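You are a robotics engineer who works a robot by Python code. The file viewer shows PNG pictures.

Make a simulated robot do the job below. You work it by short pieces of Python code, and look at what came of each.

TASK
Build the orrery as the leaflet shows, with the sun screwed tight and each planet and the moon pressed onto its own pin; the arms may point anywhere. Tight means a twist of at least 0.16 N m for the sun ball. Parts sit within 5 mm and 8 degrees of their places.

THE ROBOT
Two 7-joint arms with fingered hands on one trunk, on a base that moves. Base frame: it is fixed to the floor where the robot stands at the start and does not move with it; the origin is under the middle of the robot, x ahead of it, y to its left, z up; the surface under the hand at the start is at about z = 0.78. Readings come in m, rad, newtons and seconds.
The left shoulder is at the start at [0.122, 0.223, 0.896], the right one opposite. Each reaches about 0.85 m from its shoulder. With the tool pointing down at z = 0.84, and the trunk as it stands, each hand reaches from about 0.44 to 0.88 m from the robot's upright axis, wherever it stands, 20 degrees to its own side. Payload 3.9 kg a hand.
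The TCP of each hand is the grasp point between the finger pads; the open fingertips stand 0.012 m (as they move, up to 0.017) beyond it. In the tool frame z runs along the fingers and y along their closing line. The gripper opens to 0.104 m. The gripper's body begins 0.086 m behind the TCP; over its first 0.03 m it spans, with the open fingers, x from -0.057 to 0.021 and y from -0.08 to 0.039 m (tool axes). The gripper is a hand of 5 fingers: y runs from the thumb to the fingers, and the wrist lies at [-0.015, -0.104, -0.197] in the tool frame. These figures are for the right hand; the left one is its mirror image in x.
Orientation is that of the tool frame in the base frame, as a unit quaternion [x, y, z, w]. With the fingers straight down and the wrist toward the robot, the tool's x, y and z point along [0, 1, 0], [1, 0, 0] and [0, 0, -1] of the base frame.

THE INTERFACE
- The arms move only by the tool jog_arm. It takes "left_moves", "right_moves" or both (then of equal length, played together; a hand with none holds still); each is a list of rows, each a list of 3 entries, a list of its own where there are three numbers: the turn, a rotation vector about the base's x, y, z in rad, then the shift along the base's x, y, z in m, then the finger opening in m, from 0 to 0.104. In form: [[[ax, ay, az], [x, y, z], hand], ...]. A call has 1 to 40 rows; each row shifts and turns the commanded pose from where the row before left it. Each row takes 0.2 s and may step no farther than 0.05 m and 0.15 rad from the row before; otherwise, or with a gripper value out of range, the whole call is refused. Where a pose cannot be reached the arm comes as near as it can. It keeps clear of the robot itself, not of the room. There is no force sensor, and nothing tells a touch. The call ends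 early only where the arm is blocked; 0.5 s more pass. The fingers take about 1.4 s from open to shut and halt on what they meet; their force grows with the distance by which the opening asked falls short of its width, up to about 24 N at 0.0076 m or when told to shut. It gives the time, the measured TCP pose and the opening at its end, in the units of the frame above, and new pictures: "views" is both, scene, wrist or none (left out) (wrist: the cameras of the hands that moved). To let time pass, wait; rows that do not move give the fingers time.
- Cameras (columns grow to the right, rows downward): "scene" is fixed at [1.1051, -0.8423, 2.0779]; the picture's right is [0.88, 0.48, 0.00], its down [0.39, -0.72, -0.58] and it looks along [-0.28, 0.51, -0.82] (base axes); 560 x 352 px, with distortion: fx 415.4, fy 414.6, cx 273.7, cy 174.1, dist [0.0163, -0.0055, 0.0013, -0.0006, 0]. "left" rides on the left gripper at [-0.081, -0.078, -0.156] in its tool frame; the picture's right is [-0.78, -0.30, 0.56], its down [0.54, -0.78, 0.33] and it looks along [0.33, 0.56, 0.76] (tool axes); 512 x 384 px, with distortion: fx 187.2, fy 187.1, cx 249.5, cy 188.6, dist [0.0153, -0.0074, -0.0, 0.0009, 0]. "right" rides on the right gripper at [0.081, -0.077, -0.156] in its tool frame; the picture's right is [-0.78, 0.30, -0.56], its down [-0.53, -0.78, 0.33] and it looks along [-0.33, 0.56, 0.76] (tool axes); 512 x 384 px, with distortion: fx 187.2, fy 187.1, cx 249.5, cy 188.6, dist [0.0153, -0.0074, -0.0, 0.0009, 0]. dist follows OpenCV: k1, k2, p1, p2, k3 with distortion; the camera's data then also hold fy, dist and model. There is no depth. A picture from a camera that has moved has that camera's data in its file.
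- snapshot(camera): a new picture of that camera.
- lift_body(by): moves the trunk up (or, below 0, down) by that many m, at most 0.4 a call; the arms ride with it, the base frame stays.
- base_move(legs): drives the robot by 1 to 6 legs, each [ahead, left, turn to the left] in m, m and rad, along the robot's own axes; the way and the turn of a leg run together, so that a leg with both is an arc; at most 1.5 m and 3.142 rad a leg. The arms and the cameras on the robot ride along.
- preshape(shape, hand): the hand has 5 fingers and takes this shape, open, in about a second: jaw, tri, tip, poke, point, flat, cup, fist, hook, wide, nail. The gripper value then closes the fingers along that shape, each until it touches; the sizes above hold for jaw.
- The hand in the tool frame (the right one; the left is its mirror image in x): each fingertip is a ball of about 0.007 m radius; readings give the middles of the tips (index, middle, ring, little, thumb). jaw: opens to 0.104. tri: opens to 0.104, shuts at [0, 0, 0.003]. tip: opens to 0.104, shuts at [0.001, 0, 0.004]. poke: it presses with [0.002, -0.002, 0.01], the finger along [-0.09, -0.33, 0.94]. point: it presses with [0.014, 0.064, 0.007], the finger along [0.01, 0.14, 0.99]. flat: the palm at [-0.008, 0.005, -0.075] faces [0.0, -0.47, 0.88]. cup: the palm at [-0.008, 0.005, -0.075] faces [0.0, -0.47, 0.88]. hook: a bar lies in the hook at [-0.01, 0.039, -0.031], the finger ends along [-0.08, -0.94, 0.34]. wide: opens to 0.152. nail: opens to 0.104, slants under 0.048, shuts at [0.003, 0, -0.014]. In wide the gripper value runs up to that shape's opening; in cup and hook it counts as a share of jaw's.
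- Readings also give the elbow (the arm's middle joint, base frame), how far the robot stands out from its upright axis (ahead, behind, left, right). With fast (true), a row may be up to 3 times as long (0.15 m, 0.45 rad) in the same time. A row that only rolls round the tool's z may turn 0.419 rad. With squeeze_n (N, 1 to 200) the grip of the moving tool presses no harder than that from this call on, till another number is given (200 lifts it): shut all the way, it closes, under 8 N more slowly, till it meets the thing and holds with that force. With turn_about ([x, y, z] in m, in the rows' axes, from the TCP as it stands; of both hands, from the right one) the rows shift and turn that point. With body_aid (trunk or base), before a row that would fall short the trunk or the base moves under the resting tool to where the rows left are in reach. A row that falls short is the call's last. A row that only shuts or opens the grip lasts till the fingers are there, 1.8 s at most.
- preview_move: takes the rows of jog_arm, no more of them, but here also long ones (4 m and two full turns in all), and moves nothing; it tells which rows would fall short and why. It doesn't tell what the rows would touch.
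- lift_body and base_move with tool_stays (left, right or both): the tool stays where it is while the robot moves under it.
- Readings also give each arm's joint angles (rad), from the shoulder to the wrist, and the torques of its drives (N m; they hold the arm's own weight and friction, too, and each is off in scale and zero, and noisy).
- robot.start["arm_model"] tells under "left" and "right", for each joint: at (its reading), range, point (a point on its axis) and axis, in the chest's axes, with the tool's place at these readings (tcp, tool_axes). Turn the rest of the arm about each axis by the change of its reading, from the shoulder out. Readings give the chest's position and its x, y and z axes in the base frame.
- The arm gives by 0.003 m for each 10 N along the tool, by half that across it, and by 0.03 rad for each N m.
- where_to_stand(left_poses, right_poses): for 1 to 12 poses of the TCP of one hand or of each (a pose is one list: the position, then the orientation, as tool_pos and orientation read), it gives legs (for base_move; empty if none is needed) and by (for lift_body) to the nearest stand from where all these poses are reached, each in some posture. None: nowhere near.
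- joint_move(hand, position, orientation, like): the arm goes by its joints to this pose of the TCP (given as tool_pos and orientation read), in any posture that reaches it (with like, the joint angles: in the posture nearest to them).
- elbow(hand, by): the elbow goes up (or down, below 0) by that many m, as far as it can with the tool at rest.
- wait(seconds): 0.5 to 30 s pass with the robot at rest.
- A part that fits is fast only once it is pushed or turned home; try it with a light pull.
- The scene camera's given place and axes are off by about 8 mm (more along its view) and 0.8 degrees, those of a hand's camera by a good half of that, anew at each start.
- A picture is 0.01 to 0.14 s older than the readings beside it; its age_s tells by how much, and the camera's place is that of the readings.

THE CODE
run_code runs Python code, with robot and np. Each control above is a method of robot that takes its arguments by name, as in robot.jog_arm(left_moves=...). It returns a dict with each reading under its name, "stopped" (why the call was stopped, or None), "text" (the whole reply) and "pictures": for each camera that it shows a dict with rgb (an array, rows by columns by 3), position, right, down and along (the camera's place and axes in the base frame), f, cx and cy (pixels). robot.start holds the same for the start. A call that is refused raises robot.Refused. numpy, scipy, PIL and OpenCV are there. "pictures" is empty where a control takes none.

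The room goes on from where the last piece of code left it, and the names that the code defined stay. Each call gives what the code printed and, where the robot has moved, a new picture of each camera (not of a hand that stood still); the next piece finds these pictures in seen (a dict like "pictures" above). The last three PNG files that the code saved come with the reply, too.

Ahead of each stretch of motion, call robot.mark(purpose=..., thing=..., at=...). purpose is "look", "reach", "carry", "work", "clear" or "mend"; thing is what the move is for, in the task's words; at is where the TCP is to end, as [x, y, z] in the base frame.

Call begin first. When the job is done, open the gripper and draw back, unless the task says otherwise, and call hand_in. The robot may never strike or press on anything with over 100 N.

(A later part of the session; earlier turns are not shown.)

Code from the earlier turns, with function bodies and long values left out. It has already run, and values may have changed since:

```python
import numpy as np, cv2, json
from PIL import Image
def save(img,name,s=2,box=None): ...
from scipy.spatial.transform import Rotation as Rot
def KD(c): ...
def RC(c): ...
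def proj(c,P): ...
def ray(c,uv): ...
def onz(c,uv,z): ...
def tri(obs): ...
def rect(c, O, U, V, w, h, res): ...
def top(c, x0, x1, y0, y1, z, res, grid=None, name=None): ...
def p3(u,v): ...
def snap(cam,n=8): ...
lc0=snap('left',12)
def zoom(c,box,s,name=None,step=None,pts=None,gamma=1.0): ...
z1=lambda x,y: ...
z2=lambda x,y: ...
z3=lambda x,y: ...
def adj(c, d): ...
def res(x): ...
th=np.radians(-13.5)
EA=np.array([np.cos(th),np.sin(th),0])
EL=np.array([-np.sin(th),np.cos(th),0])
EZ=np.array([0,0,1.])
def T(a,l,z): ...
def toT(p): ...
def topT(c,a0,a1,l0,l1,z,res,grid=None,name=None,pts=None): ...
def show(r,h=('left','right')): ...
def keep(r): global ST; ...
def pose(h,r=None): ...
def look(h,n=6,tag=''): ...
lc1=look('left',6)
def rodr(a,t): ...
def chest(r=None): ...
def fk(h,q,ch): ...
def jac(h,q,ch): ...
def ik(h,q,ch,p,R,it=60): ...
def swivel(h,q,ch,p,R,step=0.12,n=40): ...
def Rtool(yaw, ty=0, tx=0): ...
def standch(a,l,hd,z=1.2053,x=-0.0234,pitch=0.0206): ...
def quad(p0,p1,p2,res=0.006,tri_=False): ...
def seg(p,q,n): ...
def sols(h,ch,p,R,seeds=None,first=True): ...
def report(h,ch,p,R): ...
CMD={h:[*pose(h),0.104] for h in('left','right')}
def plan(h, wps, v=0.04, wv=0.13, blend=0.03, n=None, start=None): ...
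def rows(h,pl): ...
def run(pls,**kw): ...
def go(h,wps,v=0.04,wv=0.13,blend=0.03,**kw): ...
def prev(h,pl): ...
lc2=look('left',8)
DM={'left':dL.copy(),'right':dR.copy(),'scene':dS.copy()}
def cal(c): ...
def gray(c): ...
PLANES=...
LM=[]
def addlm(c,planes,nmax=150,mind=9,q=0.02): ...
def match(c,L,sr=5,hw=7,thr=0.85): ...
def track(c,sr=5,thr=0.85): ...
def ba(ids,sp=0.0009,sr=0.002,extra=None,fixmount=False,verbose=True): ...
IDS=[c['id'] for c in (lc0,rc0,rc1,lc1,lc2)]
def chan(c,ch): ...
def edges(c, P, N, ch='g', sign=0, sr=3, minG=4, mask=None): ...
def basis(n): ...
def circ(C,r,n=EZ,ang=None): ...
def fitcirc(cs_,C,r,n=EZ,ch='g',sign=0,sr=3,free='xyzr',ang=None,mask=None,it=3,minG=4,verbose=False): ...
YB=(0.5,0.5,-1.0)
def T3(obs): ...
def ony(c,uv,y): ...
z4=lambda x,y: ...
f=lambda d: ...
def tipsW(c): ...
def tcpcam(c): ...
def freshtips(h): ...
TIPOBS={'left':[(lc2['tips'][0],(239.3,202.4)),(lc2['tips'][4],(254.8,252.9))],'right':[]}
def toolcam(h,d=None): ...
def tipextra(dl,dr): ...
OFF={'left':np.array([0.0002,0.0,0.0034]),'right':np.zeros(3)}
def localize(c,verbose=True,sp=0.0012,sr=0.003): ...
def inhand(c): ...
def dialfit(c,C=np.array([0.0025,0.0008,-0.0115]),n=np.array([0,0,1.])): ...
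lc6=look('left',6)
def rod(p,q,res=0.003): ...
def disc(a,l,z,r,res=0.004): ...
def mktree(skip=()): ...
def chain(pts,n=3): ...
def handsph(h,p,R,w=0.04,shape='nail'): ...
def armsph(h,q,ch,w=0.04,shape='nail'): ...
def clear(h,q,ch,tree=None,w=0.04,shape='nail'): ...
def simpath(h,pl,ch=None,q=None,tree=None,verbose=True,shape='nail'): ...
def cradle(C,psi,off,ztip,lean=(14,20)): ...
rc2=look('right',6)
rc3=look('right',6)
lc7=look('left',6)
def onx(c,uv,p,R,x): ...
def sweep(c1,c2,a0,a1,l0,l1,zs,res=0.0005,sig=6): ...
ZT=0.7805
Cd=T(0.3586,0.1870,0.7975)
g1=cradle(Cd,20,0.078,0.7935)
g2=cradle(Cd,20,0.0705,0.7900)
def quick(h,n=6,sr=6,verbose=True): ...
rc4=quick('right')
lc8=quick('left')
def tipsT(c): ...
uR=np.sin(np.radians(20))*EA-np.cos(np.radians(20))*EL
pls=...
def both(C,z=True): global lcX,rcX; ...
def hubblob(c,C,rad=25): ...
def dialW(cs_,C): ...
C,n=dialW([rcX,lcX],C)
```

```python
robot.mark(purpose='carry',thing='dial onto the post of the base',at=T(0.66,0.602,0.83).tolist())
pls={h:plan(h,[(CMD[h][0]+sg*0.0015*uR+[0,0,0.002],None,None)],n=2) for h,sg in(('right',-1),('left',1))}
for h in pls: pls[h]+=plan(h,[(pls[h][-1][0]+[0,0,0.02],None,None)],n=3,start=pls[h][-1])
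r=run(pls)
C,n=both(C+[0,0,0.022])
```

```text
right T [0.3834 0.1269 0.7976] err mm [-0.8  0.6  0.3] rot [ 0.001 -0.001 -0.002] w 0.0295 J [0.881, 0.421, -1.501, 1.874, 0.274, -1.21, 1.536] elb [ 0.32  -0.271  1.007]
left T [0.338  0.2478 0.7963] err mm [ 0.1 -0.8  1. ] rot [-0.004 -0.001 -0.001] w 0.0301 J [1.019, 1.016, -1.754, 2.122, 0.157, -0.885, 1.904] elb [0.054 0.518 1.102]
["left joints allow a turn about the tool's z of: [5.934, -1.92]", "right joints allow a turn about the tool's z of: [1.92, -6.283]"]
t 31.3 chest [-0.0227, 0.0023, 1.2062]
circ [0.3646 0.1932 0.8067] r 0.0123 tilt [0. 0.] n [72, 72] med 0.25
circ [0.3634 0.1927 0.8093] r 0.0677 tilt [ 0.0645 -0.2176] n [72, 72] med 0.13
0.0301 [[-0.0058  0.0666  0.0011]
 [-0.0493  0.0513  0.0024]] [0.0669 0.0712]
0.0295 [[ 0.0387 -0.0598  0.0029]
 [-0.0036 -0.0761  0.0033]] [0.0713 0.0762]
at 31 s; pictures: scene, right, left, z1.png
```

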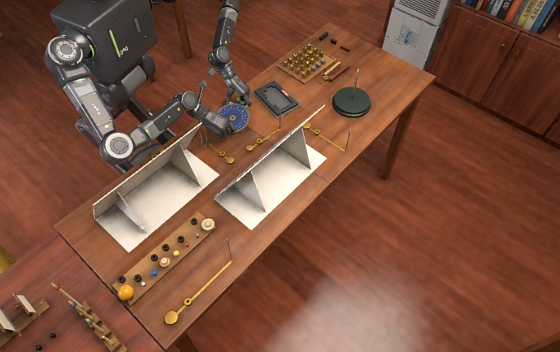

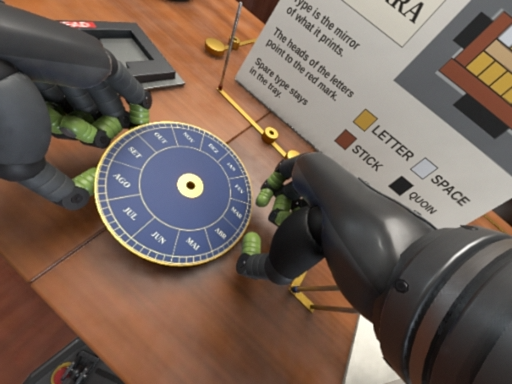

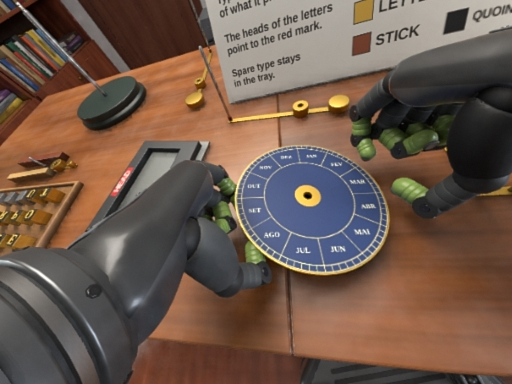

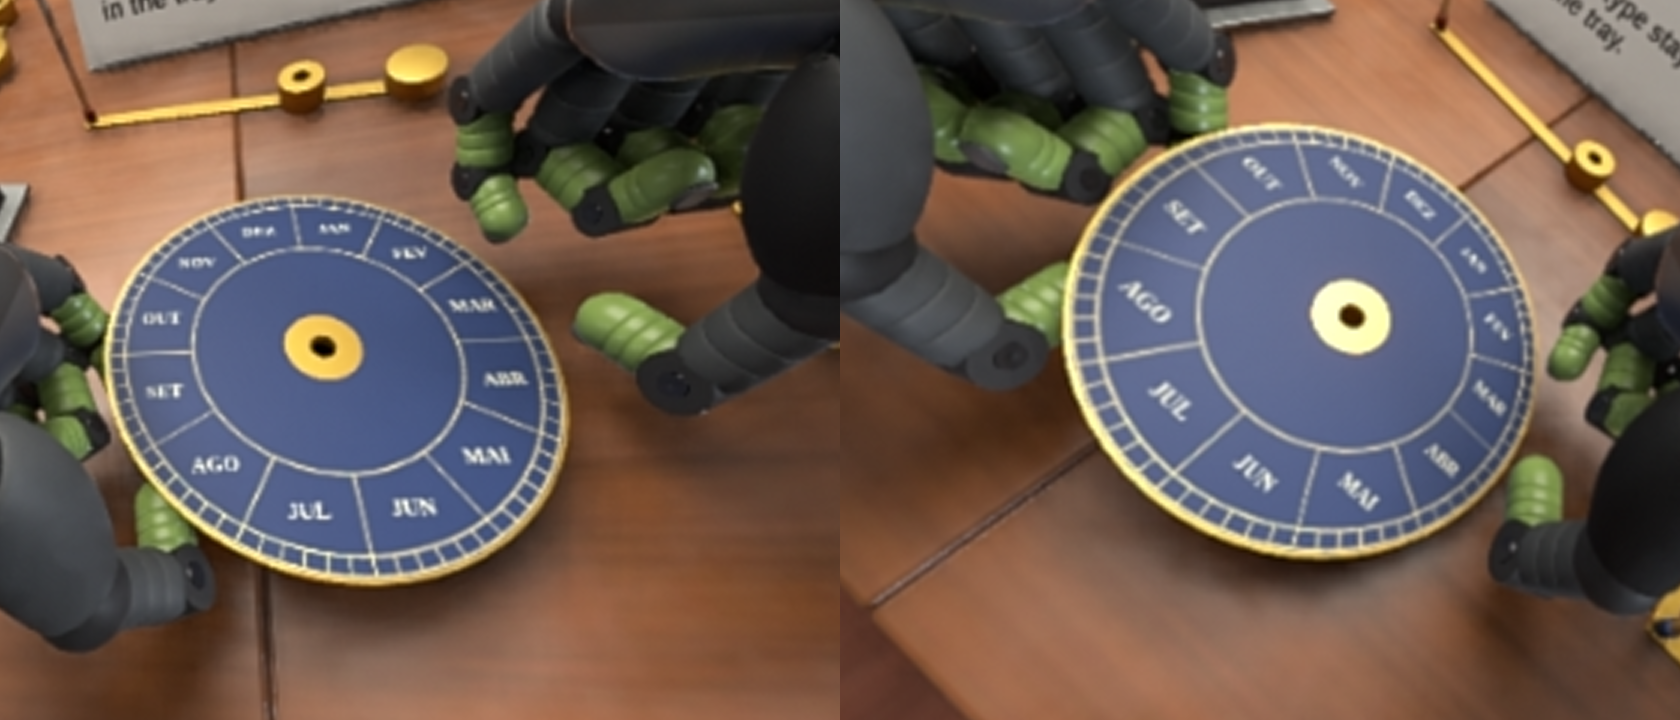

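```python
for c in(rc4,lc8,rcX,lcX): IDS.append(c['id'])
ba(IDS,extra=tipextra,verbose=False); print(np.round(DM['left']*1000,1),np.round(DM['right']*1000,1))
t=tipsT(rcX)
def ballring(c,X,r):
    v=X-cal(c)['position']; return proj(cal(c),circ(X,r,v,np.radians(np.arange(0,360,30)))[0])
a=zoom(lcX,(335,115,445,225),8,None,10,pts=np.vstack([ballring(lcX,x,0.007) for x in t]))
b=zoom(rcX,(210,170,320,280),8,None,10,pts=np.vstack([ballring(rcX,x,0.007) for x in t]))
Image.fromarray(np.hstack([a,b])).save('z1.png')
```

```text
[-3.  -5.1 -1.3  3.3 -1.7 -2. ] [-0.2 -0.6 -4.2 -2.9  4.4 15.7]
at 31 s; pictures: z1.png
```

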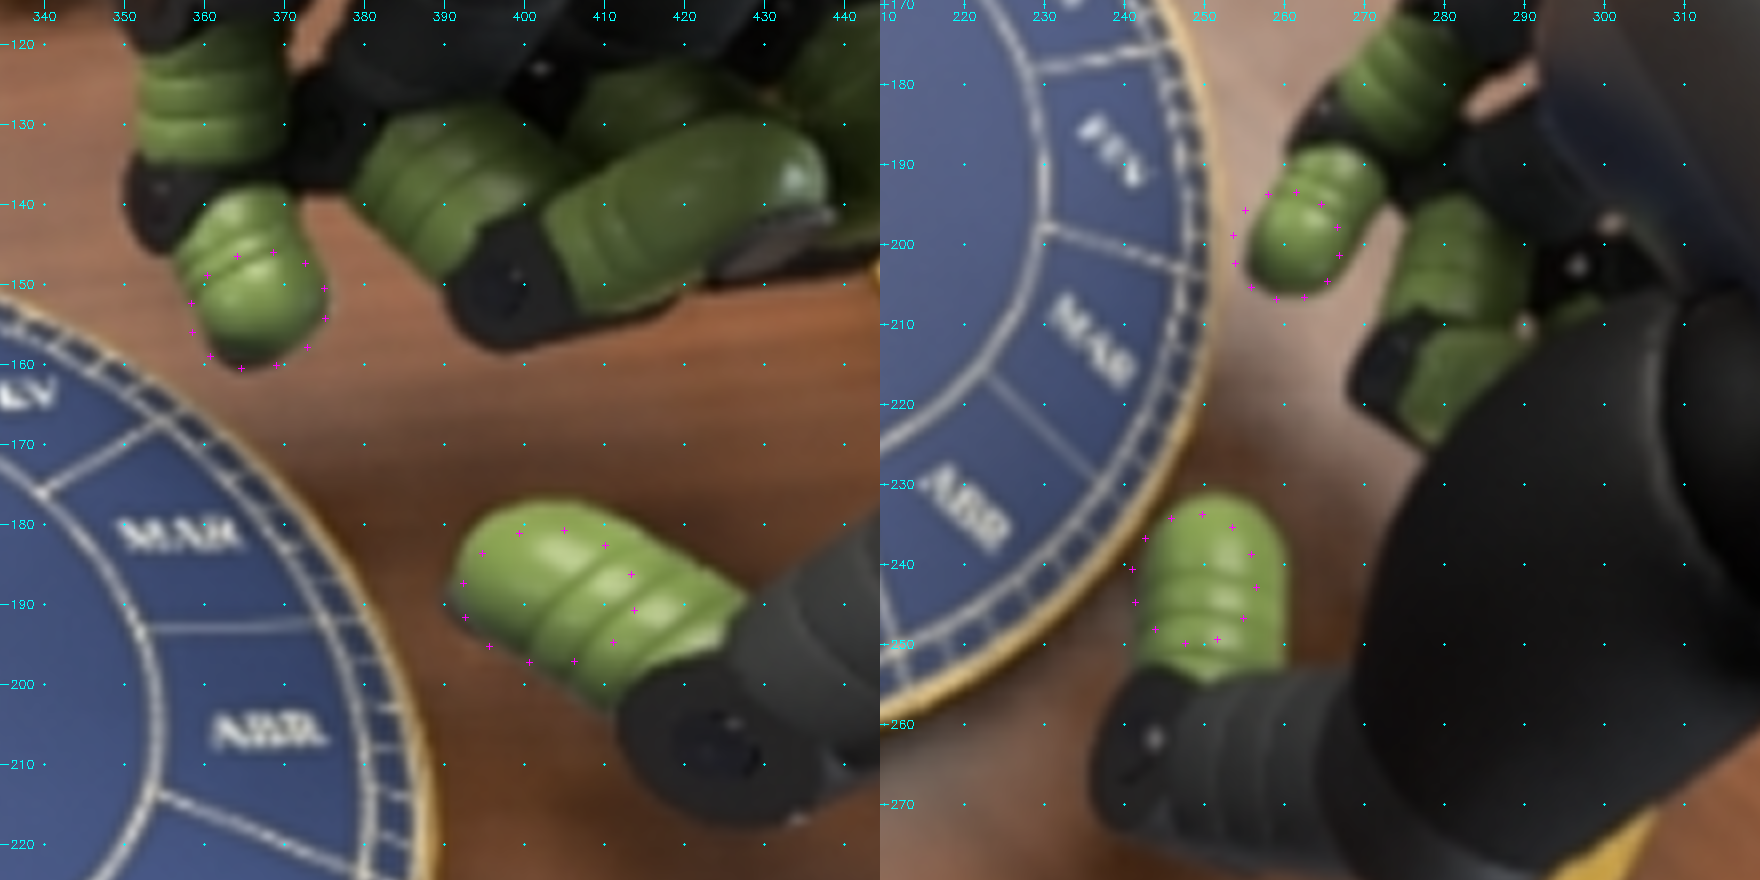

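```python
TIPOBS['right']=[(rcX['tips'][0],(261.6,199.7)),(rcX['tips'][4],(251,240.5)),(rc3['tips'][0],(264.7,193.7)),(rc3['tips'][4],(249.2,249.7))]
TIPOBS['left']+=[(lc7['tips'][0],(237.8,199.8)),(lc7['tips'][4],(255.8,257.3))]
ba(IDS,extra=tipextra,verbose=False); print(np.round(DM['left']*1000,1),np.round(DM['right']*1000,1),tipextra(DM['left'],DM['right']))
robot.mark(purpose='mend',thing='dial, taken anew with both hands',at=(CMD['right'][0]-[0,0,0.022]).tolist())
pR0=CMD['right'][0]; pL0=CMD['left'][0]
pls={'left':plan('left',[(pL0-[0,0,0.022],None,None)],n=4),
 'right':plan('right',[(pR0+0.007*uR-[0,0,0.008],None,0.047)],n=2)}
pls['right']+=plan('right',[(pR0+0.007*uR-[0,0,0.0225],None,0.047)],n=3,start=pls['right'][-1])
r=run(pls)
C,n=both(T(0.362,0.191,0.799))
```

```text
[-2.9 -4.5 -0.3  4.  -1.6 -0.7] [-1.7  0.1 -3.5 -3.3  4.4 17.1] [ 0.     -0.1565 -1.3774 -0.3353  0.2123 -0.0846 -0.5524  0.3693 -0.4551  0.2597 -0.2036 -0.7193  0.9864 -0.2706 -0.0624 -1.003   0.1342]
left T [0.3357 0.2482 0.776 ] err mm [-2.2 -0.4  2.7] rot [-0.005  0.001 -0.002] w 0.03 J [0.967, 0.99, -1.749, 2.068, 0.101, -0.857, 1.929] elb [0.056 0.513 1.09 ]
right T [0.3853 0.1178 0.7755] err mm [-1.2 -2.   0.7] rot [ 0.001  0.002 -0.002] w 0.0486 J [0.845, 0.435, -1.511, 1.833, 0.239, -1.15, 1.532] elb [ 0.316 -0.278  1.   ]
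["left joints allow a turn about the tool's z of: [5.76, -1.92]", "right joints allow a turn about the tool's z of: [2.094, -6.283]"]
t 32.9 chest [-0.0227, 0.0022, 1.2062]
circ [0.3646 0.1914 0.7979] r 0.0127 tilt [0. 0.] n [72, 72] med 0.12
circ [0.3638 0.191  0.799 ] r 0.0677 tilt [ 0.0012 -0.0366] n [72, 72] med 0.13
0.03 [[-0.0067  0.0669 -0.0101]
 [-0.05    0.0522 -0.0087]] [0.0672 0.0723]
0.0486 [[ 0.0517 -0.0641 -0.0098]
 [-0.0078 -0.0848 -0.0108]] [0.0824 0.0851]
at 33 s; pictures: scene, right, left, z1.png
```

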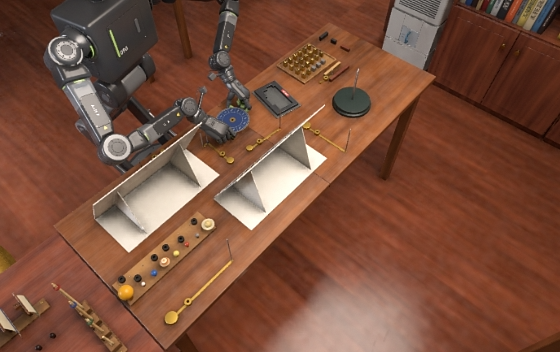

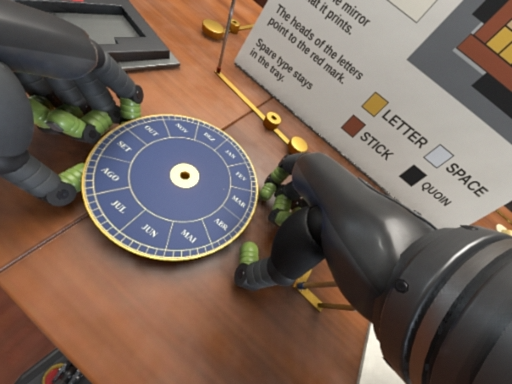

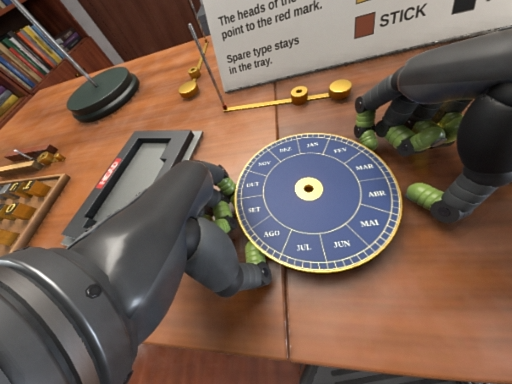

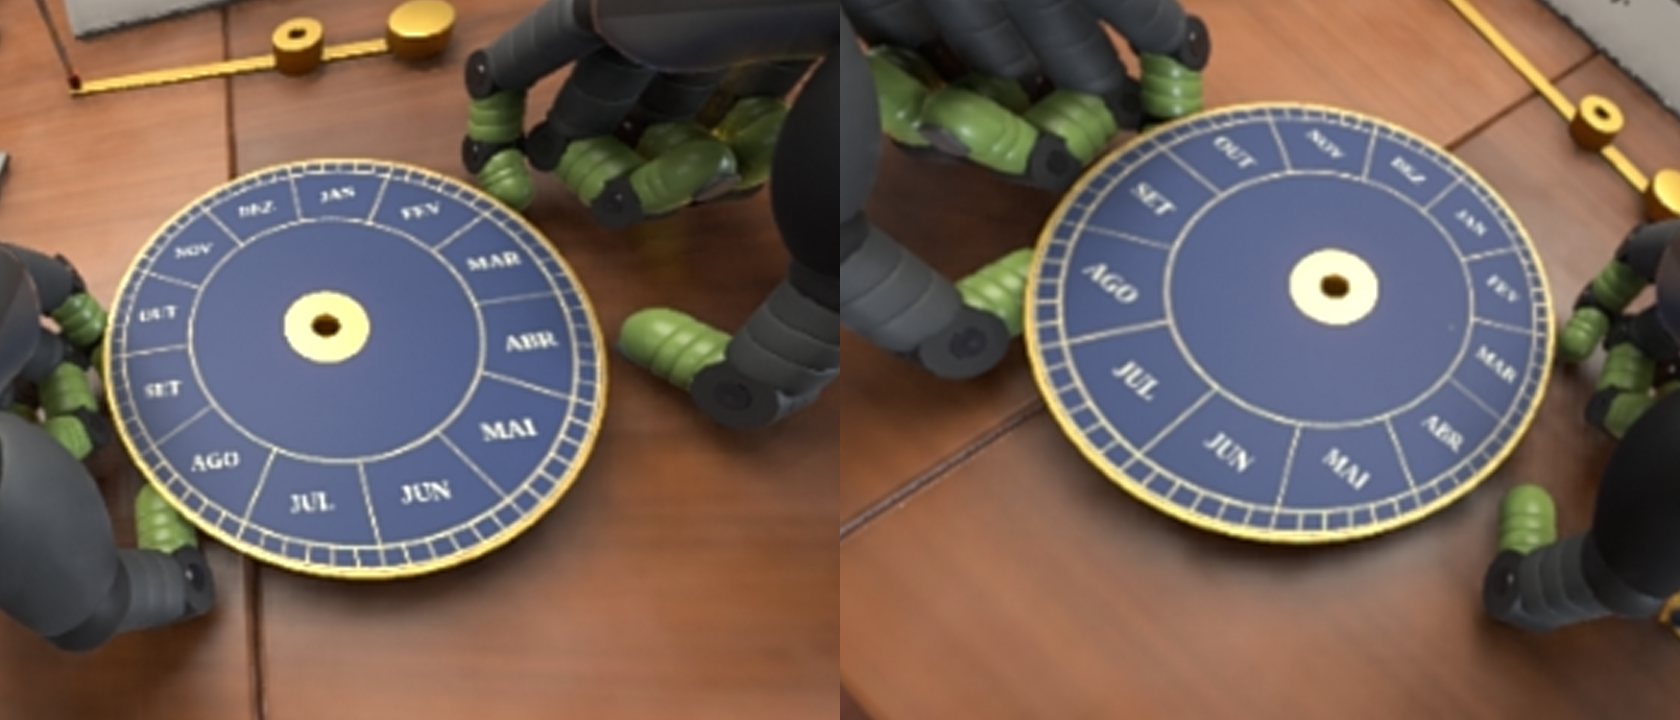

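```python
yv=Rtool(20)[:,1]; pR0=CMD['right'][0]; RR=CMD['right'][1]
p1=pR0-0.0068*uR+0.0055*yv
plr=plan('right',[(p1,None,0.047)],n=2)+[(p1,RR,0.036),(p1-0.0015*uR,RR,0.031),(p1-0.003*uR,RR,0.027),(p1-0.005*uR,RR,0.027),(p1-0.005*uR,RR,0.027)]
pll=[(CMD['left'][0],CMD['left'][1],0.030)]*len(plr)
r=run({'right':plr,'left':pll})
C,n=both(C)
```

```text
right T [0.3884 0.1321 0.7759] err mm [ 0.7 -0.6  1.1] rot [ 0.004 -0.001 -0.002] w 0.0258 J [0.846, 0.396, -1.504, 1.798, 0.241, -1.154, 1.529] elb [ 0.315 -0.265  0.998]
left T [0.3369 0.2497 0.775 ] err mm [-1.   1.   1.7] rot [-0.006  0.002  0.004] w 0.031 J [0.967, 0.993, -1.749, 2.068, 0.103, -0.857, 1.93] elb [0.053 0.511 1.087]
["left joints allow a turn about the tool's z of: [5.76, -1.92]", "right joints allow a turn about the tool's z of: [2.094, -6.283]"]
t 35.6 chest [-0.0226, 0.0022, 1.2062]
circ [0.3644 0.1958 0.7999] r 0.0129 tilt [0. 0.] n [72, 72] med 0.21
circ [0.364  0.1959 0.7997] r 0.0677 tilt [-0.0046 -0.0509] n [72, 72] med 0.10
0.031 [[-0.0068  0.0635 -0.0102]
 [-0.0508  0.0469 -0.01  ]] [0.0638 0.0691]
0.0258 [[ 0.0406 -0.0579 -0.0109]
 [ 0.0042 -0.0732 -0.0109]] [0.0708 0.0733]
at 36 s; pictures: scene, right, z1.png
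```

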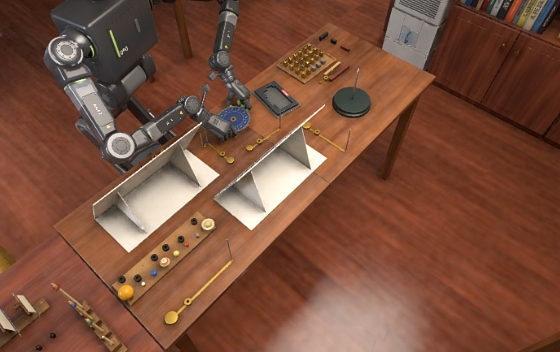

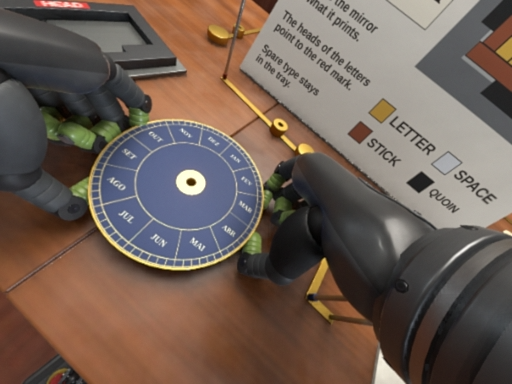

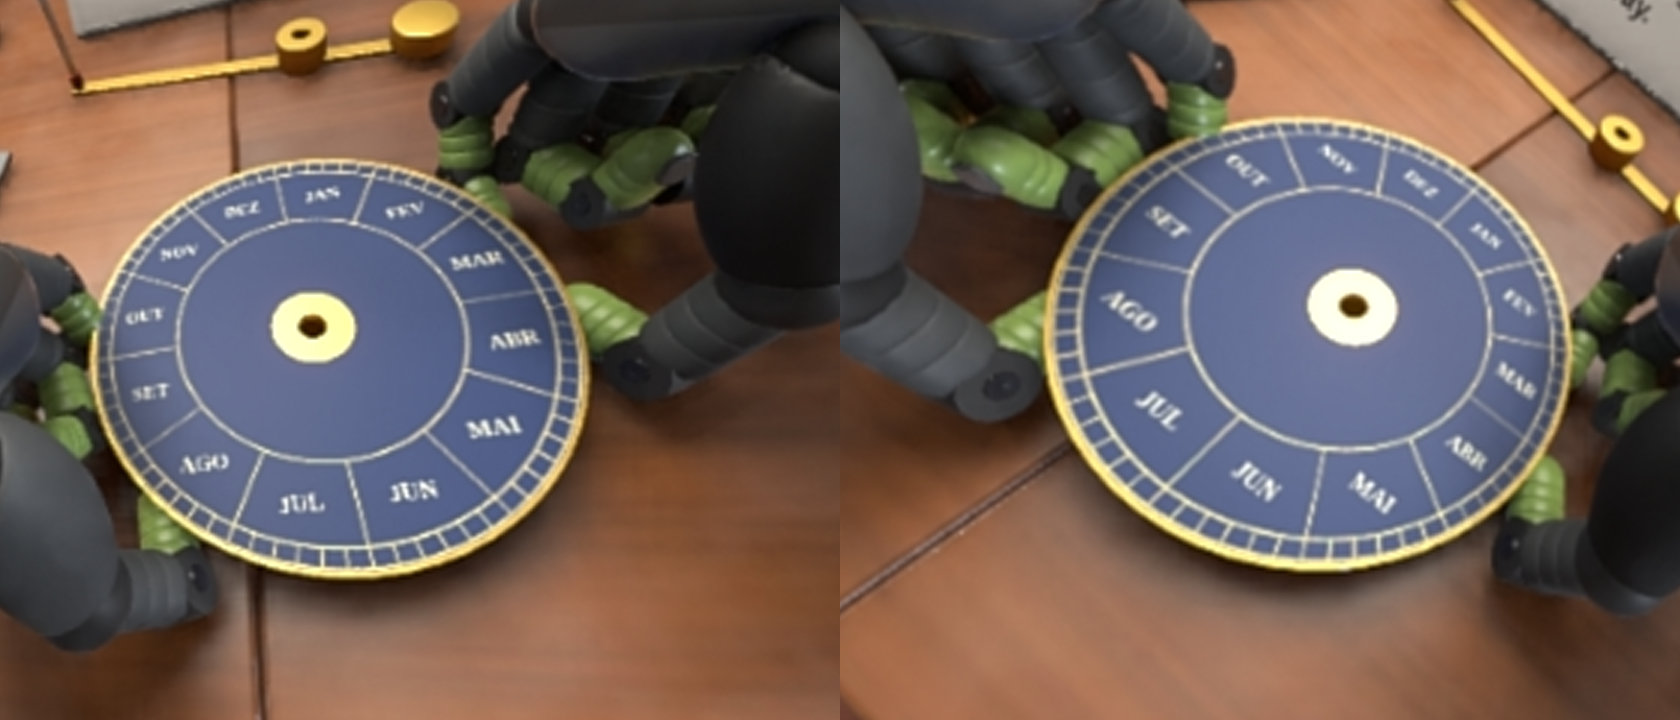

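```python
p1=CMD['right'][0]
plr=[(p1-0.0015*uR,RR,0.023),(p1-0.003*uR,RR,0.019),(p1-0.004*uR,RR,0.019),(p1-0.004*uR,RR,0.019)]
r=run({'right':plr})
C,n=both(C)
print(ST['left_joint torques'],ST['right_joint torques'],lcX['tips'],rcX['tips'])
```

```text
right T [0.3861 0.1368 0.7746] err mm [-0.2  0.3 -0.2] rot [ 0.001 -0.001 -0.001] w 0.0144 J [0.846, 0.384, -1.504, 1.791, 0.239, -1.159, 1.529] elb [ 0.315 -0.258  0.998]
["right joints allow a turn about the tool's z of: [2.094, -6.283]"]
t 37.0 chest [-0.0225, 0.0023, 1.2062]
circ [0.3637 0.1942 0.8016] r 0.0129 tilt [0. 0.] n [72, 72] med 0.15
circ [0.3628 0.1938 0.8027] r 0.0677 tilt [-0.0211 -0.0031] n [72, 72] med 0.10
0.0298 [[-0.0069  0.0642 -0.0132]
 [-0.0477  0.049  -0.013 ]] [0.0646 0.0684]
0.0144 [[ 0.0352 -0.0536 -0.0131]
 [ 0.0083 -0.0646 -0.0121]] [0.0642 0.0651]
[10.19, 3.69, 5.33, 3.24, -0.59, 0.48, -0.09] [16.41, -2.11, 7.88, 5.22, -0.4, 0.38, 0.02] [[-0.0017  0.0211 -0.0146]
 [ 0.0092 -0.0042 -0.0468]
 [ 0.0258 -0.007  -0.0553]
 [ 0.0357 -0.0073 -0.0617]
 [-0.002  -0.0224 -0.0147]] [[ 0.0032  0.0133 -0.0145]
 [-0.0088 -0.0037 -0.0535]
 [-0.0253 -0.0068 -0.0608]
 [-0.0377 -0.0068 -0.066 ]
 [ 0.0023 -0.0158 -0.0157]]
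at 37 s; pictures: scene, right, z1.png
```

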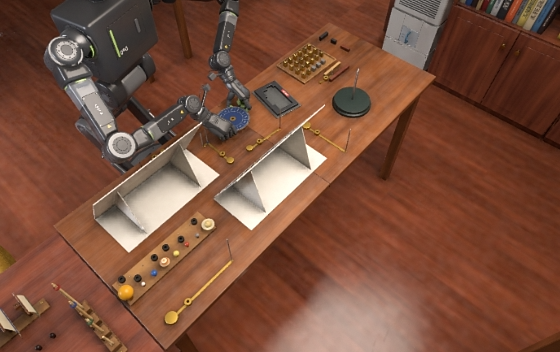

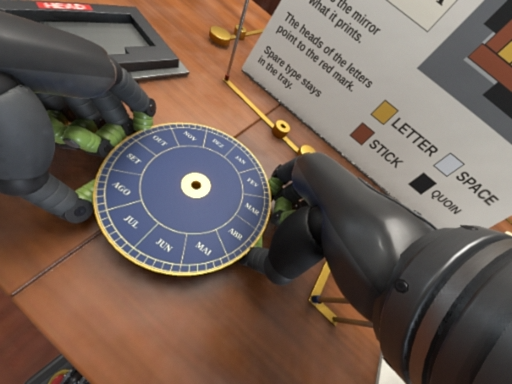

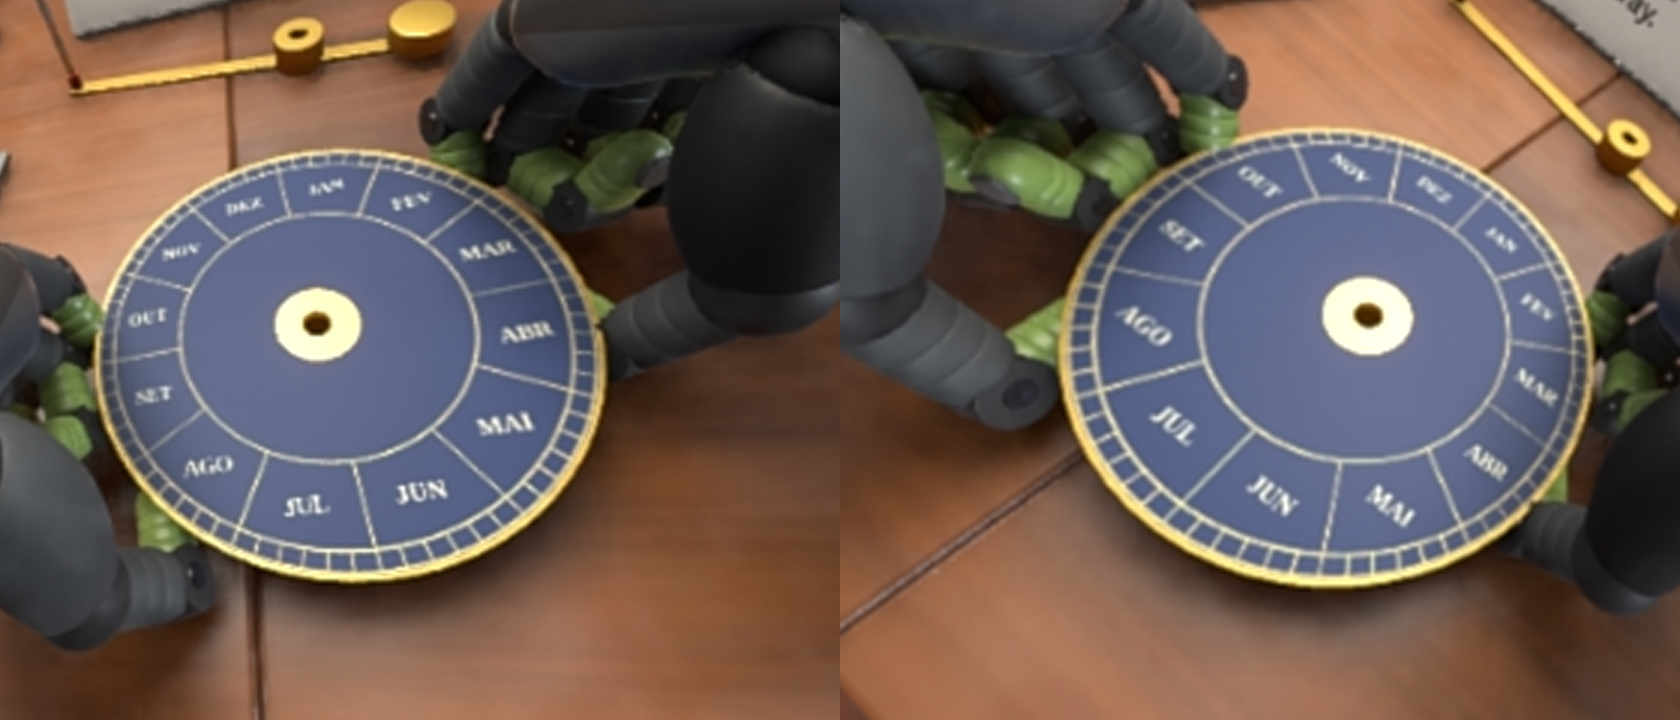

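```python
def shiftplan(ds,v=0.03,blend=0.03,n=None):
    pls={}
    for h in('left','right'): pls[h]=plan(h,[(CMD[h][0]+np.array(d),None,None) for d in ds],v=v,blend=blend,n=n)
    return pls
def basepose(r=None):
    x,y,hd=(r or ST)['robot x, y, heading']; return np.array([x,y,0.]),hd
def legto(a,l,hd=0):
    p,h0=basepose(); d=rodr([0,0,1],-h0)@(T(a,l,0)-p); t=th+np.radians(hd)-h0
    if abs(t)>1e-4:
        Vm=np.array([[np.sin(t),-(1-np.cos(t))],[1-np.cos(t),np.sin(t)]])/t; v=np.linalg.solve(Vm,d[:2])
    else: v=d[:2]
    return [float(v[0]),float(v[1]),float(t)]
def simdrive(leg,qs,n=12,tree=None,w=0.04):
    p,h0=basepose(); c0=chest(); out={h:{} for h in qs}
    for s in np.linspace(0,1,n):
        t=leg[2]*s; v=np.array(leg[:2])*s
        if abs(t)>1e-4: v=np.array([[np.sin(t),-(1-np.cos(t))],[1-np.cos(t),np.sin(t)]])/t@v
        Rz=rodr([0,0,1],t); ch=(p+rodr([0,0,1],h0)@np.r_[v,0]+Rz@(c0[0]-p),Rz@c0[1])
        for h,q in qs.items():
            for k,c in clear(h,np.array(q),ch,tree,w).items(): out[h][k]=min(out[h].get(k,9),c)
    for h in qs: print('drive',h,' '.join('%s:%d'%(k,v*1000) for k,v in out[h].items() if v<0.1),'tcp',np.round(toT(fk(h,qs[h],ch)[0]),3))
    return ch
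for hz,fw in((0.215,0),(0.24,0)):
    pls=shiftplan([[fw,0,hz]],v=0.025)
    qs={h:simpath(h,pls[h]) for h in pls}
    leg=legto(0.14,0.50); print(leg); ch=simdrive(leg,qs)
for h in qs:
    p,R,_,_=fk(h,qs[h],ch); simpath(h,plan(h,[(p+T(0.12,0,-0.02),None,None),(p+T(0.12,0,-0.21),None,None)],start=(p,R,0.03)),ch=ch,q=qs[h],tree=mktree(['base','post']))
```

```text
sim left 11 err 0.0000 lim 0.09(j4) tips:75 curl:20 thenar:53 body:50 [ 1.46  1.14 -1.58  2.42  0.8  -1.15  1.66] [0.043 0.541 1.184]
sim right 11 err 0.0000 lim 0.42(j6) upper:55 fore:59 wrist:49 tips:39 curl:17 thenar:51 body:48 roll:36 [ 1.18  0.37 -1.25  2.09  0.68 -1.59  1.47] [ 0.371 -0.241  1.088]
[0.19730334795910745, 0.4774789328572132, -0.2396194490192345]
drive left  tcp [0.525 0.658 0.988]
drive right upper:37 fore:47 tips:94 tcp [0.545 0.538 0.99 ]
sim left 12 err 0.0000 lim 0.09(j4) tips:75 curl:20 thenar:53 body:50 [ 1.52  1.15 -1.54  2.43  0.9  -1.19  1.64] [0.043 0.541 1.194]
sim right 12 err 0.0000 lim 0.37(j6) upper:55 fore:59 wrist:49 tips:39 curl:17 thenar:51 body:48 roll:36 [ 1.22  0.36 -1.21  2.09  0.74 -1.63  1.47] [ 0.376 -0.235  1.101]
[0.19730334795910745, 0.4774789328572132, -0.2396194490192345]
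drive left  tcp [0.525 0.658 1.013]
drive right upper:41 fore:51 tcp [0.545 0.538 1.015]
sim left 10 err 0.0000 lim 0.14(j4) curl:40 thenar:72 body:72 [ 1.13  0.84 -1.66  1.73  0.5  -0.72  1.62] [0.364 0.952 1.099]
sim right 10 err 0.0000 lim 0.41(j6) curl:44 thenar:76 body:79 [ 0.97  0.28 -1.35  1.42  0.49 -1.    1.23] [0.415 0.205 1.024]
at 37 s; pictures: none, as the robot has not moved
```

```python
robot.mark(purpose='carry',thing='dial onto the post of the base',at=T(0.66,0.602,0.83).tolist())
r=run(shiftplan([[0,0,0.03]],n=4))
C1,n1=both(C+[0,0,0.03],z=False)
if abs(C1[2]-C[2]-0.03)<0.005 and np.hypot(*n1[:2])<0.06:
    r=run(shiftplan([[0,0,0.187]],v=0.02))
    C,n=both(C1+[0,0,0.187])
```

```text
left T [0.3374 0.248  0.8032] err mm [-0.5 -0.6 -0.1] rot [-0.003 -0.001  0.002] w 0.0309 J [1.049, 1.021, -1.766, 2.142, 0.176, -0.895, 1.904] elb [0.054 0.519 1.105]
right T [0.3868 0.135  0.8036] err mm [ 0.4 -1.5 -1.2] rot [ 0.001 -0.001 -0.001] w 0.0154 J [0.895, 0.396, -1.492, 1.859, 0.293, -1.222, 1.527] elb [ 0.324 -0.261  1.008]
["left joints allow a turn about the tool's z of: [5.934, -1.92]", "right joints allow a turn about the tool's z of: [1.92, -6.283]"]
t 38.3 chest [-0.0225, 0.0023, 1.206]
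circ [0.3634 0.1936 0.8301] r 0.0129 tilt [0. 0.] n [72, 72] med 0.17
circ [0.3625 0.1933 0.831 ] r 0.0677 tilt [-0.0189  0.0081] n [72, 72] med 0.20
0.0309 [[-0.0056  0.065  -0.0132]
 [-0.0471  0.0494 -0.0129]] [0.0652 0.0683]
0.0154 [[ 0.0356 -0.054  -0.0121]
 [ 0.0084 -0.066  -0.0107]] [0.0647 0.0665]
left T [0.338  0.2488 0.9934] err mm [0.1 0.2 3.1] rot [-0.001  0.     0.001] w 0.0291 J [1.466, 1.155, -1.567, 2.424, 0.82, -1.15, 1.655] elb [0.039 0.541 1.187]
right T [0.3864 0.136  0.9911] err mm [ 0.1 -0.5 -0.7] rot [ 0.003  0.001 -0.001] w 0.0194 J [1.189, 0.365, -1.253, 2.093, 0.682, -1.599, 1.484] elb [ 0.373 -0.241  1.09 ]
["left joints allow a turn about the tool's z of: [0.698, -1.571]", "right joints allow a turn about the tool's z of: [1.571, -4.189]"]
t 41.0 chest [-0.0223, 0.0024, 1.2063]
circ [0.3626 0.1941 1.0155] r 0.0129 tilt [0. 0.] n [72, 72] med 0.19
circ [0.3613 0.1936 1.0172] r 0.0677 tilt [0.0189 0.0007] n [72, 72] med 0.23
0.0291 [[-0.0034  0.0648 -0.0127]
 [-0.0452  0.0502 -0.0111]] [0.0649 0.0676]
0.0194 [[ 0.0402 -0.0521 -0.0123]
 [ 0.0074 -0.0646 -0.0127]] [0.0658 0.065 ]
at 41 s; pictures: scene, right, left, z1.png
```

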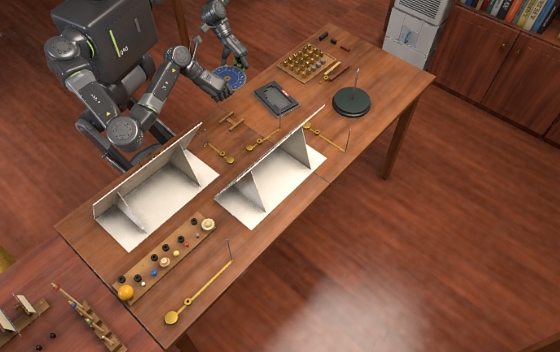

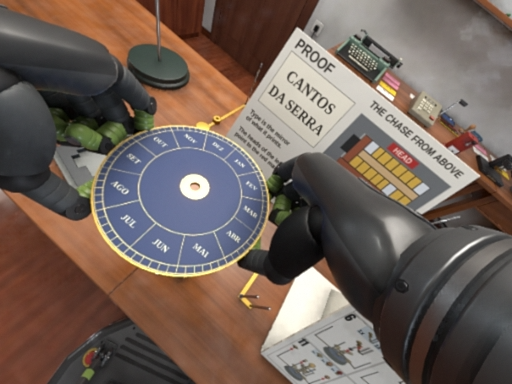

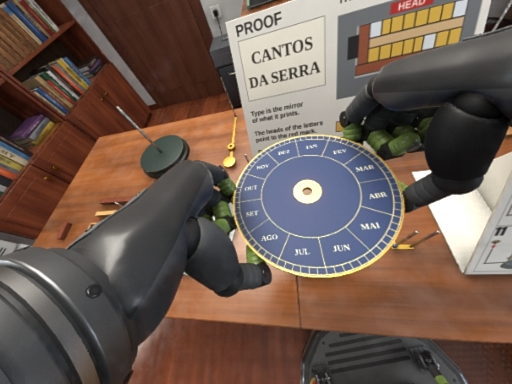

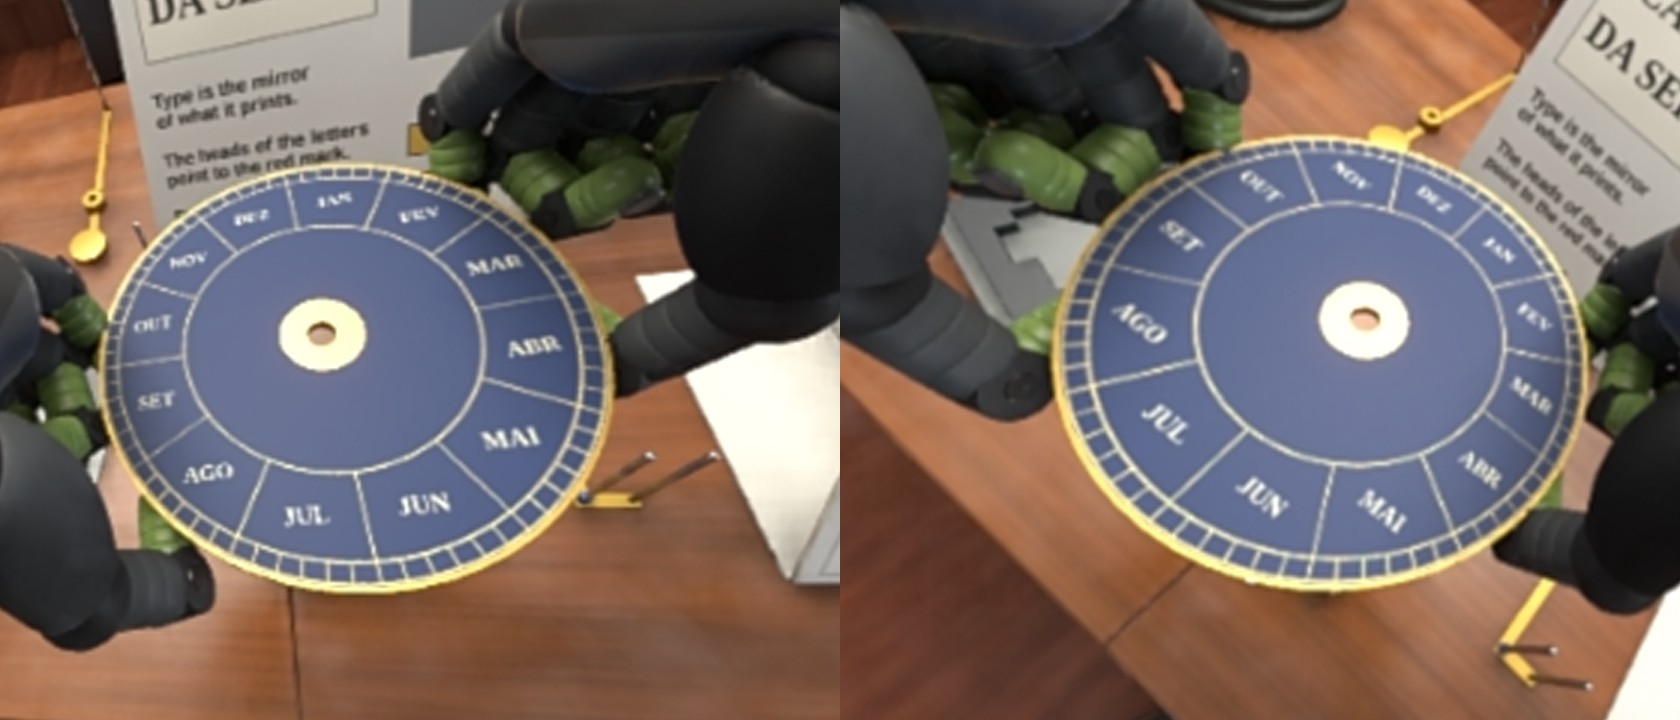

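```python
rc5,lc9=rcX,lcX
for c in(rc5,lc9): IDS.append(c['id'])
def drive(a,l,hd=0):
    leg=legto(a,l,hd); p0,h0=basepose(); c0=chest()
    r=keep(robot.base_move(legs=[leg])); p1,h1=basepose(); c1=chest()
    Rz=rodr([0,0,1],h1-h0)
    for h in CMD:
        CMD[h][0]=p1+Rz@(CMD[h][0]-p0); CMD[h][1]=Rz@CMD[h][1]
    print('leg',np.round(leg,3),'now',toT(p1),'hd %.1f'%np.degrees(h1-th),r['stopped'])
    for h in CMD:
        p,R=pose(h); print(h,toT(p),'err',np.round(1000*toT(p-CMD[h][0]),1),np.round(Rot.from_matrix(R@CMD[h][1].T).as_rotvec(),3),r[h+'_width'])
    ex=[l for l in r['text'].split('\n') if not l.startswith(('clock','left_','right_','trunk travel','robot x','stands out','chest '))]
    if ex: print(ex)
    print('t',r['clock'],'chest',r['chest position'])
    return r
r=drive(0.14,0.50)
rc6=look('right'); lc10=look('left')
print(track(rc6,10),track(lc10,10))
Image.fromarray(np.hstack([zoom(lc10,(0,0,512,384),2),zoom(rc6,(0,0,512,384),2)])).save('z1.png')
```

```text
leg [ 0.197  0.477 -0.24 ] now [0.141  0.4961 0.    ] hd 0.1 None
left [0.5276 0.657  0.9934] err [1.9 2.1 3.1] [-0.001  0.002  0.004] 0.0302
right [0.548  0.5361 0.9908] err [ 1.7  1.5 -1. ] [ 0.004 -0.001  0.002] 0.0192
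t 59.1 chest [0.2309, 0.4557, 1.2068]
4 0
at 59 s; pictures: scene, right, left
```

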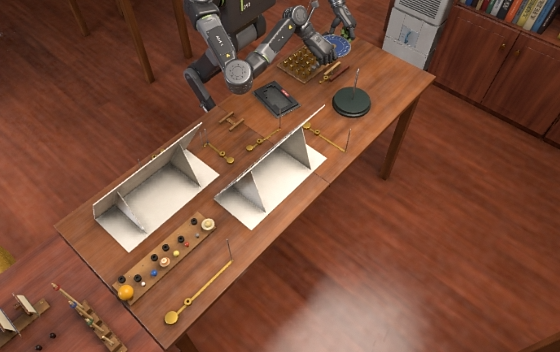

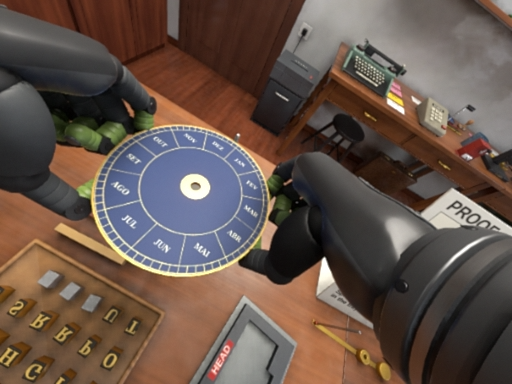

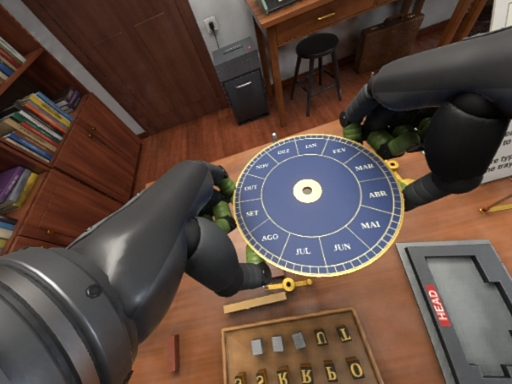

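```python
def inbox(a0,a1,l0,l1): return lambda t:(t[0]>a0)&(t[0]<a1)&(t[1]>l0)&(t[1]<l1)
PLANES['type']=(T(0,0,0.802),EZ,inbox(0.28,0.43,0.565,0.78))
PLANES['chase']=(T(0,0,0.790),EZ,inbox(0.30,0.51,0.33,0.49))
PLANES['table']=(T(0,0,ZT),EZ,inbox(0.26,0.85,-0.56,0.97))
Cg=(CMD['left'][0]+CMD['right'][0])/2+[0,0,0.027]
C,n=dialW([rc6,lc10],Cg)
Ct=toT(C); PLANES['dial']=(C,EZ,lambda t:np.hypot(t[0]-Ct[0],t[1]-Ct[1])<0.062)
n0=len(LM); print(addlm(lc10,['dial'],50,mind=7))
print(addlm(lc10,['type','chase'],80,mind=7,q=0.005),addlm(rc6,['type','chase'],60,mind=7,q=0.005),addlm(lc6,['type','chase'],60,mind=6,q=0.005))
def linkall(n0,views,sr=6):
    for L in LM[n0:]:
        for c in views:
            if c['id']==L['ref'] or (L['pl']=='dial' and c['id'] not in(rc6['id'],lc10['id'])): continue
            m=match(c,L,sr)
            if m is not None: L['obs'][c['id']]=m
linkall(n0,[rc6,lc10,lc6,lc7,rc2,lc1,lc0,rc3])
for c in(rc6,lc10): IDS.append(c['id'])
ba(IDS,extra=tipextra)
a=zoom(lc10,(255,115,295,155),20,None,5); b=zoom(rc6,(218,115,258,155),20,None,5); Image.fromarray(np.hstack([a,b])).save('z1.png')
```

```text
circ [0.5384 0.5982 1.0171] r 0.0128 tilt [0. 0.] n [72, 72] med 0.27
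circ [0.5382 0.5987 1.0179] r 0.0677 tilt [0.0051 0.0169] n [72, 72] med 0.32
38
48 60 25
mount L [-2.9 -4.5 -0.5  3.9 -1.7 -0.8] R [-1.7  0.1 -3.4 -2.9  4.7 16.6] it 23
0 left 217 med 0.04 [-0.9  0.5  0.2 -0.1 -0.1  1.2]
1 right 179 med 0.04 [ 0.3 -0.5  0.1  1.5 -0.5  1.4]
2 right 256 med 0.06 [-0.2 -0.5 -0.4  1.7  0.3  0.8]
3 left 218 med 0.04 [ 1.1 -0.1 -0.4  0.5 -2.7  0.8]
5 left 113 med 0.03 [ 0.7  0.7  0.3 -0.1  0.5 -0.6]
6 left 113 med 0.04 [ 0.4  0.5 -0.2  0.1  0.5 -0.7]
7 left 65 med 0.05 [-1.  -0.9 -0.2  1.3  1.1  0.7]
9 left 125 med 0.06 [ 0.7  0.1  0.3 -0.6  2.6  1.1]
10 right 120 med 0.08 [0.2 0.4 0.6 0.2 3.1 1.2]
11 right 145 med 0.04 [ 0.5 -0.4 -0.5 -2.2 -1.  -0. ]
12 left 101 med 0.05 [-0.2 -0.8  0.7 -0.1  0.7 -1.9]
13 right 112 med 0.05 [ 1.6  0.1  1.2  0.1  0.6 -0.5]
14 left 60 med 0.05 [-1.4  1.4 -0.6 -0.9 -1.3 -0.8]
17 right 99 med 0.04 [-0.5 -0.2 -1.1 -0.6  0.1 -1.1]
18 left 48 med 0.04 [ 0.3  0.4 -0.2 -0.4  0.1 -1. ]
27 right 128 med 0.06 [-0.   0.5  0.3 -0.3  0.2  0.9]
28 left 105 med 0.06 [ 0.8  0.4 -0.4 -0.1 -0.4  1.6]
29 right 102 med 0.04 [ 0.3 -0.8  0.1  0.3 -0.1 -0.7]
30 left 98 med 0.04 [-0.5  0.4  0.1 -1.8 -1.1 -0.7]
at 59 s; pictures: z1.png
```

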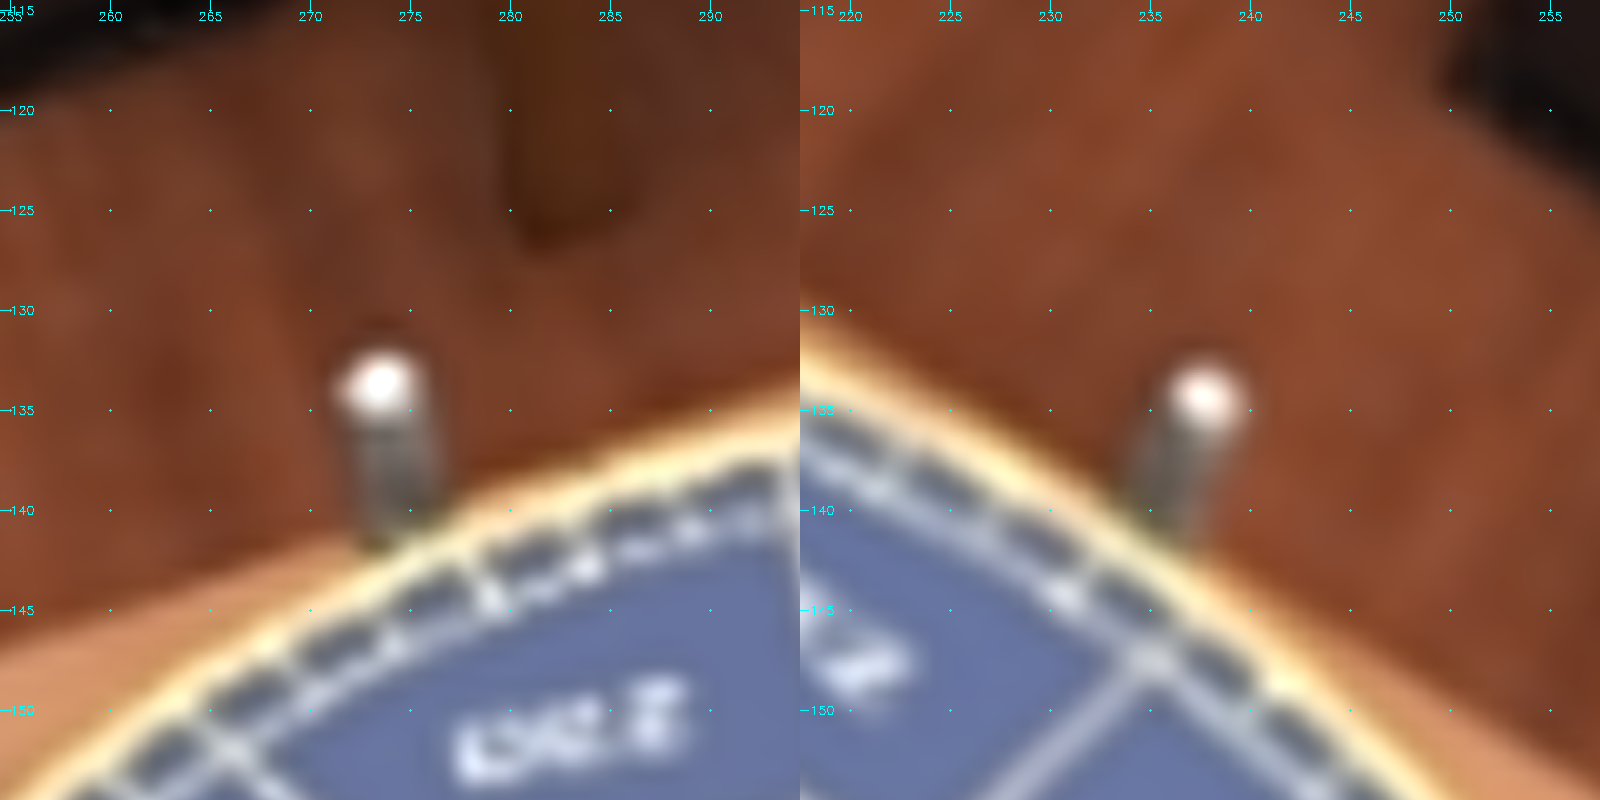

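```python
PT,e=T3([(lc10,(273.5,133.8)),(rc6,(237.7,134.5))]); print(toT(PT),e)
C,n=dialW([rc6,lc10],C)
ims=[]
for c in(lc9,lc7,lc2,rc2,lc6):
    uv=proj(cal(c),PT); P=seg(PT,np.r_[PT[:2],0.81],12)
    ims.append(zoom(c,(uv[0]-12,uv[1]-12,uv[0]+18,uv[1]+28),12,None,None,pts=proj(cal(c),P))[:470,:350])
Image.fromarray(np.hstack(ims)).save('z1.png')
for c in(lc9,lc7,lc2,rc2,lc6): print(proj(cal(c),PT))
```

```text
[0.6665 0.6026 0.9738] [array([0.04, 0.15]), array([ 0.08, -0.14])]
circ [0.5399 0.5987 1.0158] r 0.0129 tilt [0. 0.] n [72, 72] med 0.10
circ [0.5388 0.5986 1.0177] r 0.0677 tilt [ 0.0131 -0.0017] n [72, 72] med 0.11
[116.8599 106.1597]
[35.9611 13.7938]
[ 58.533  128.8592]
[229.3278  59.5413]
[179.5472 136.9285]
at 59 s; pictures: z1.png
```

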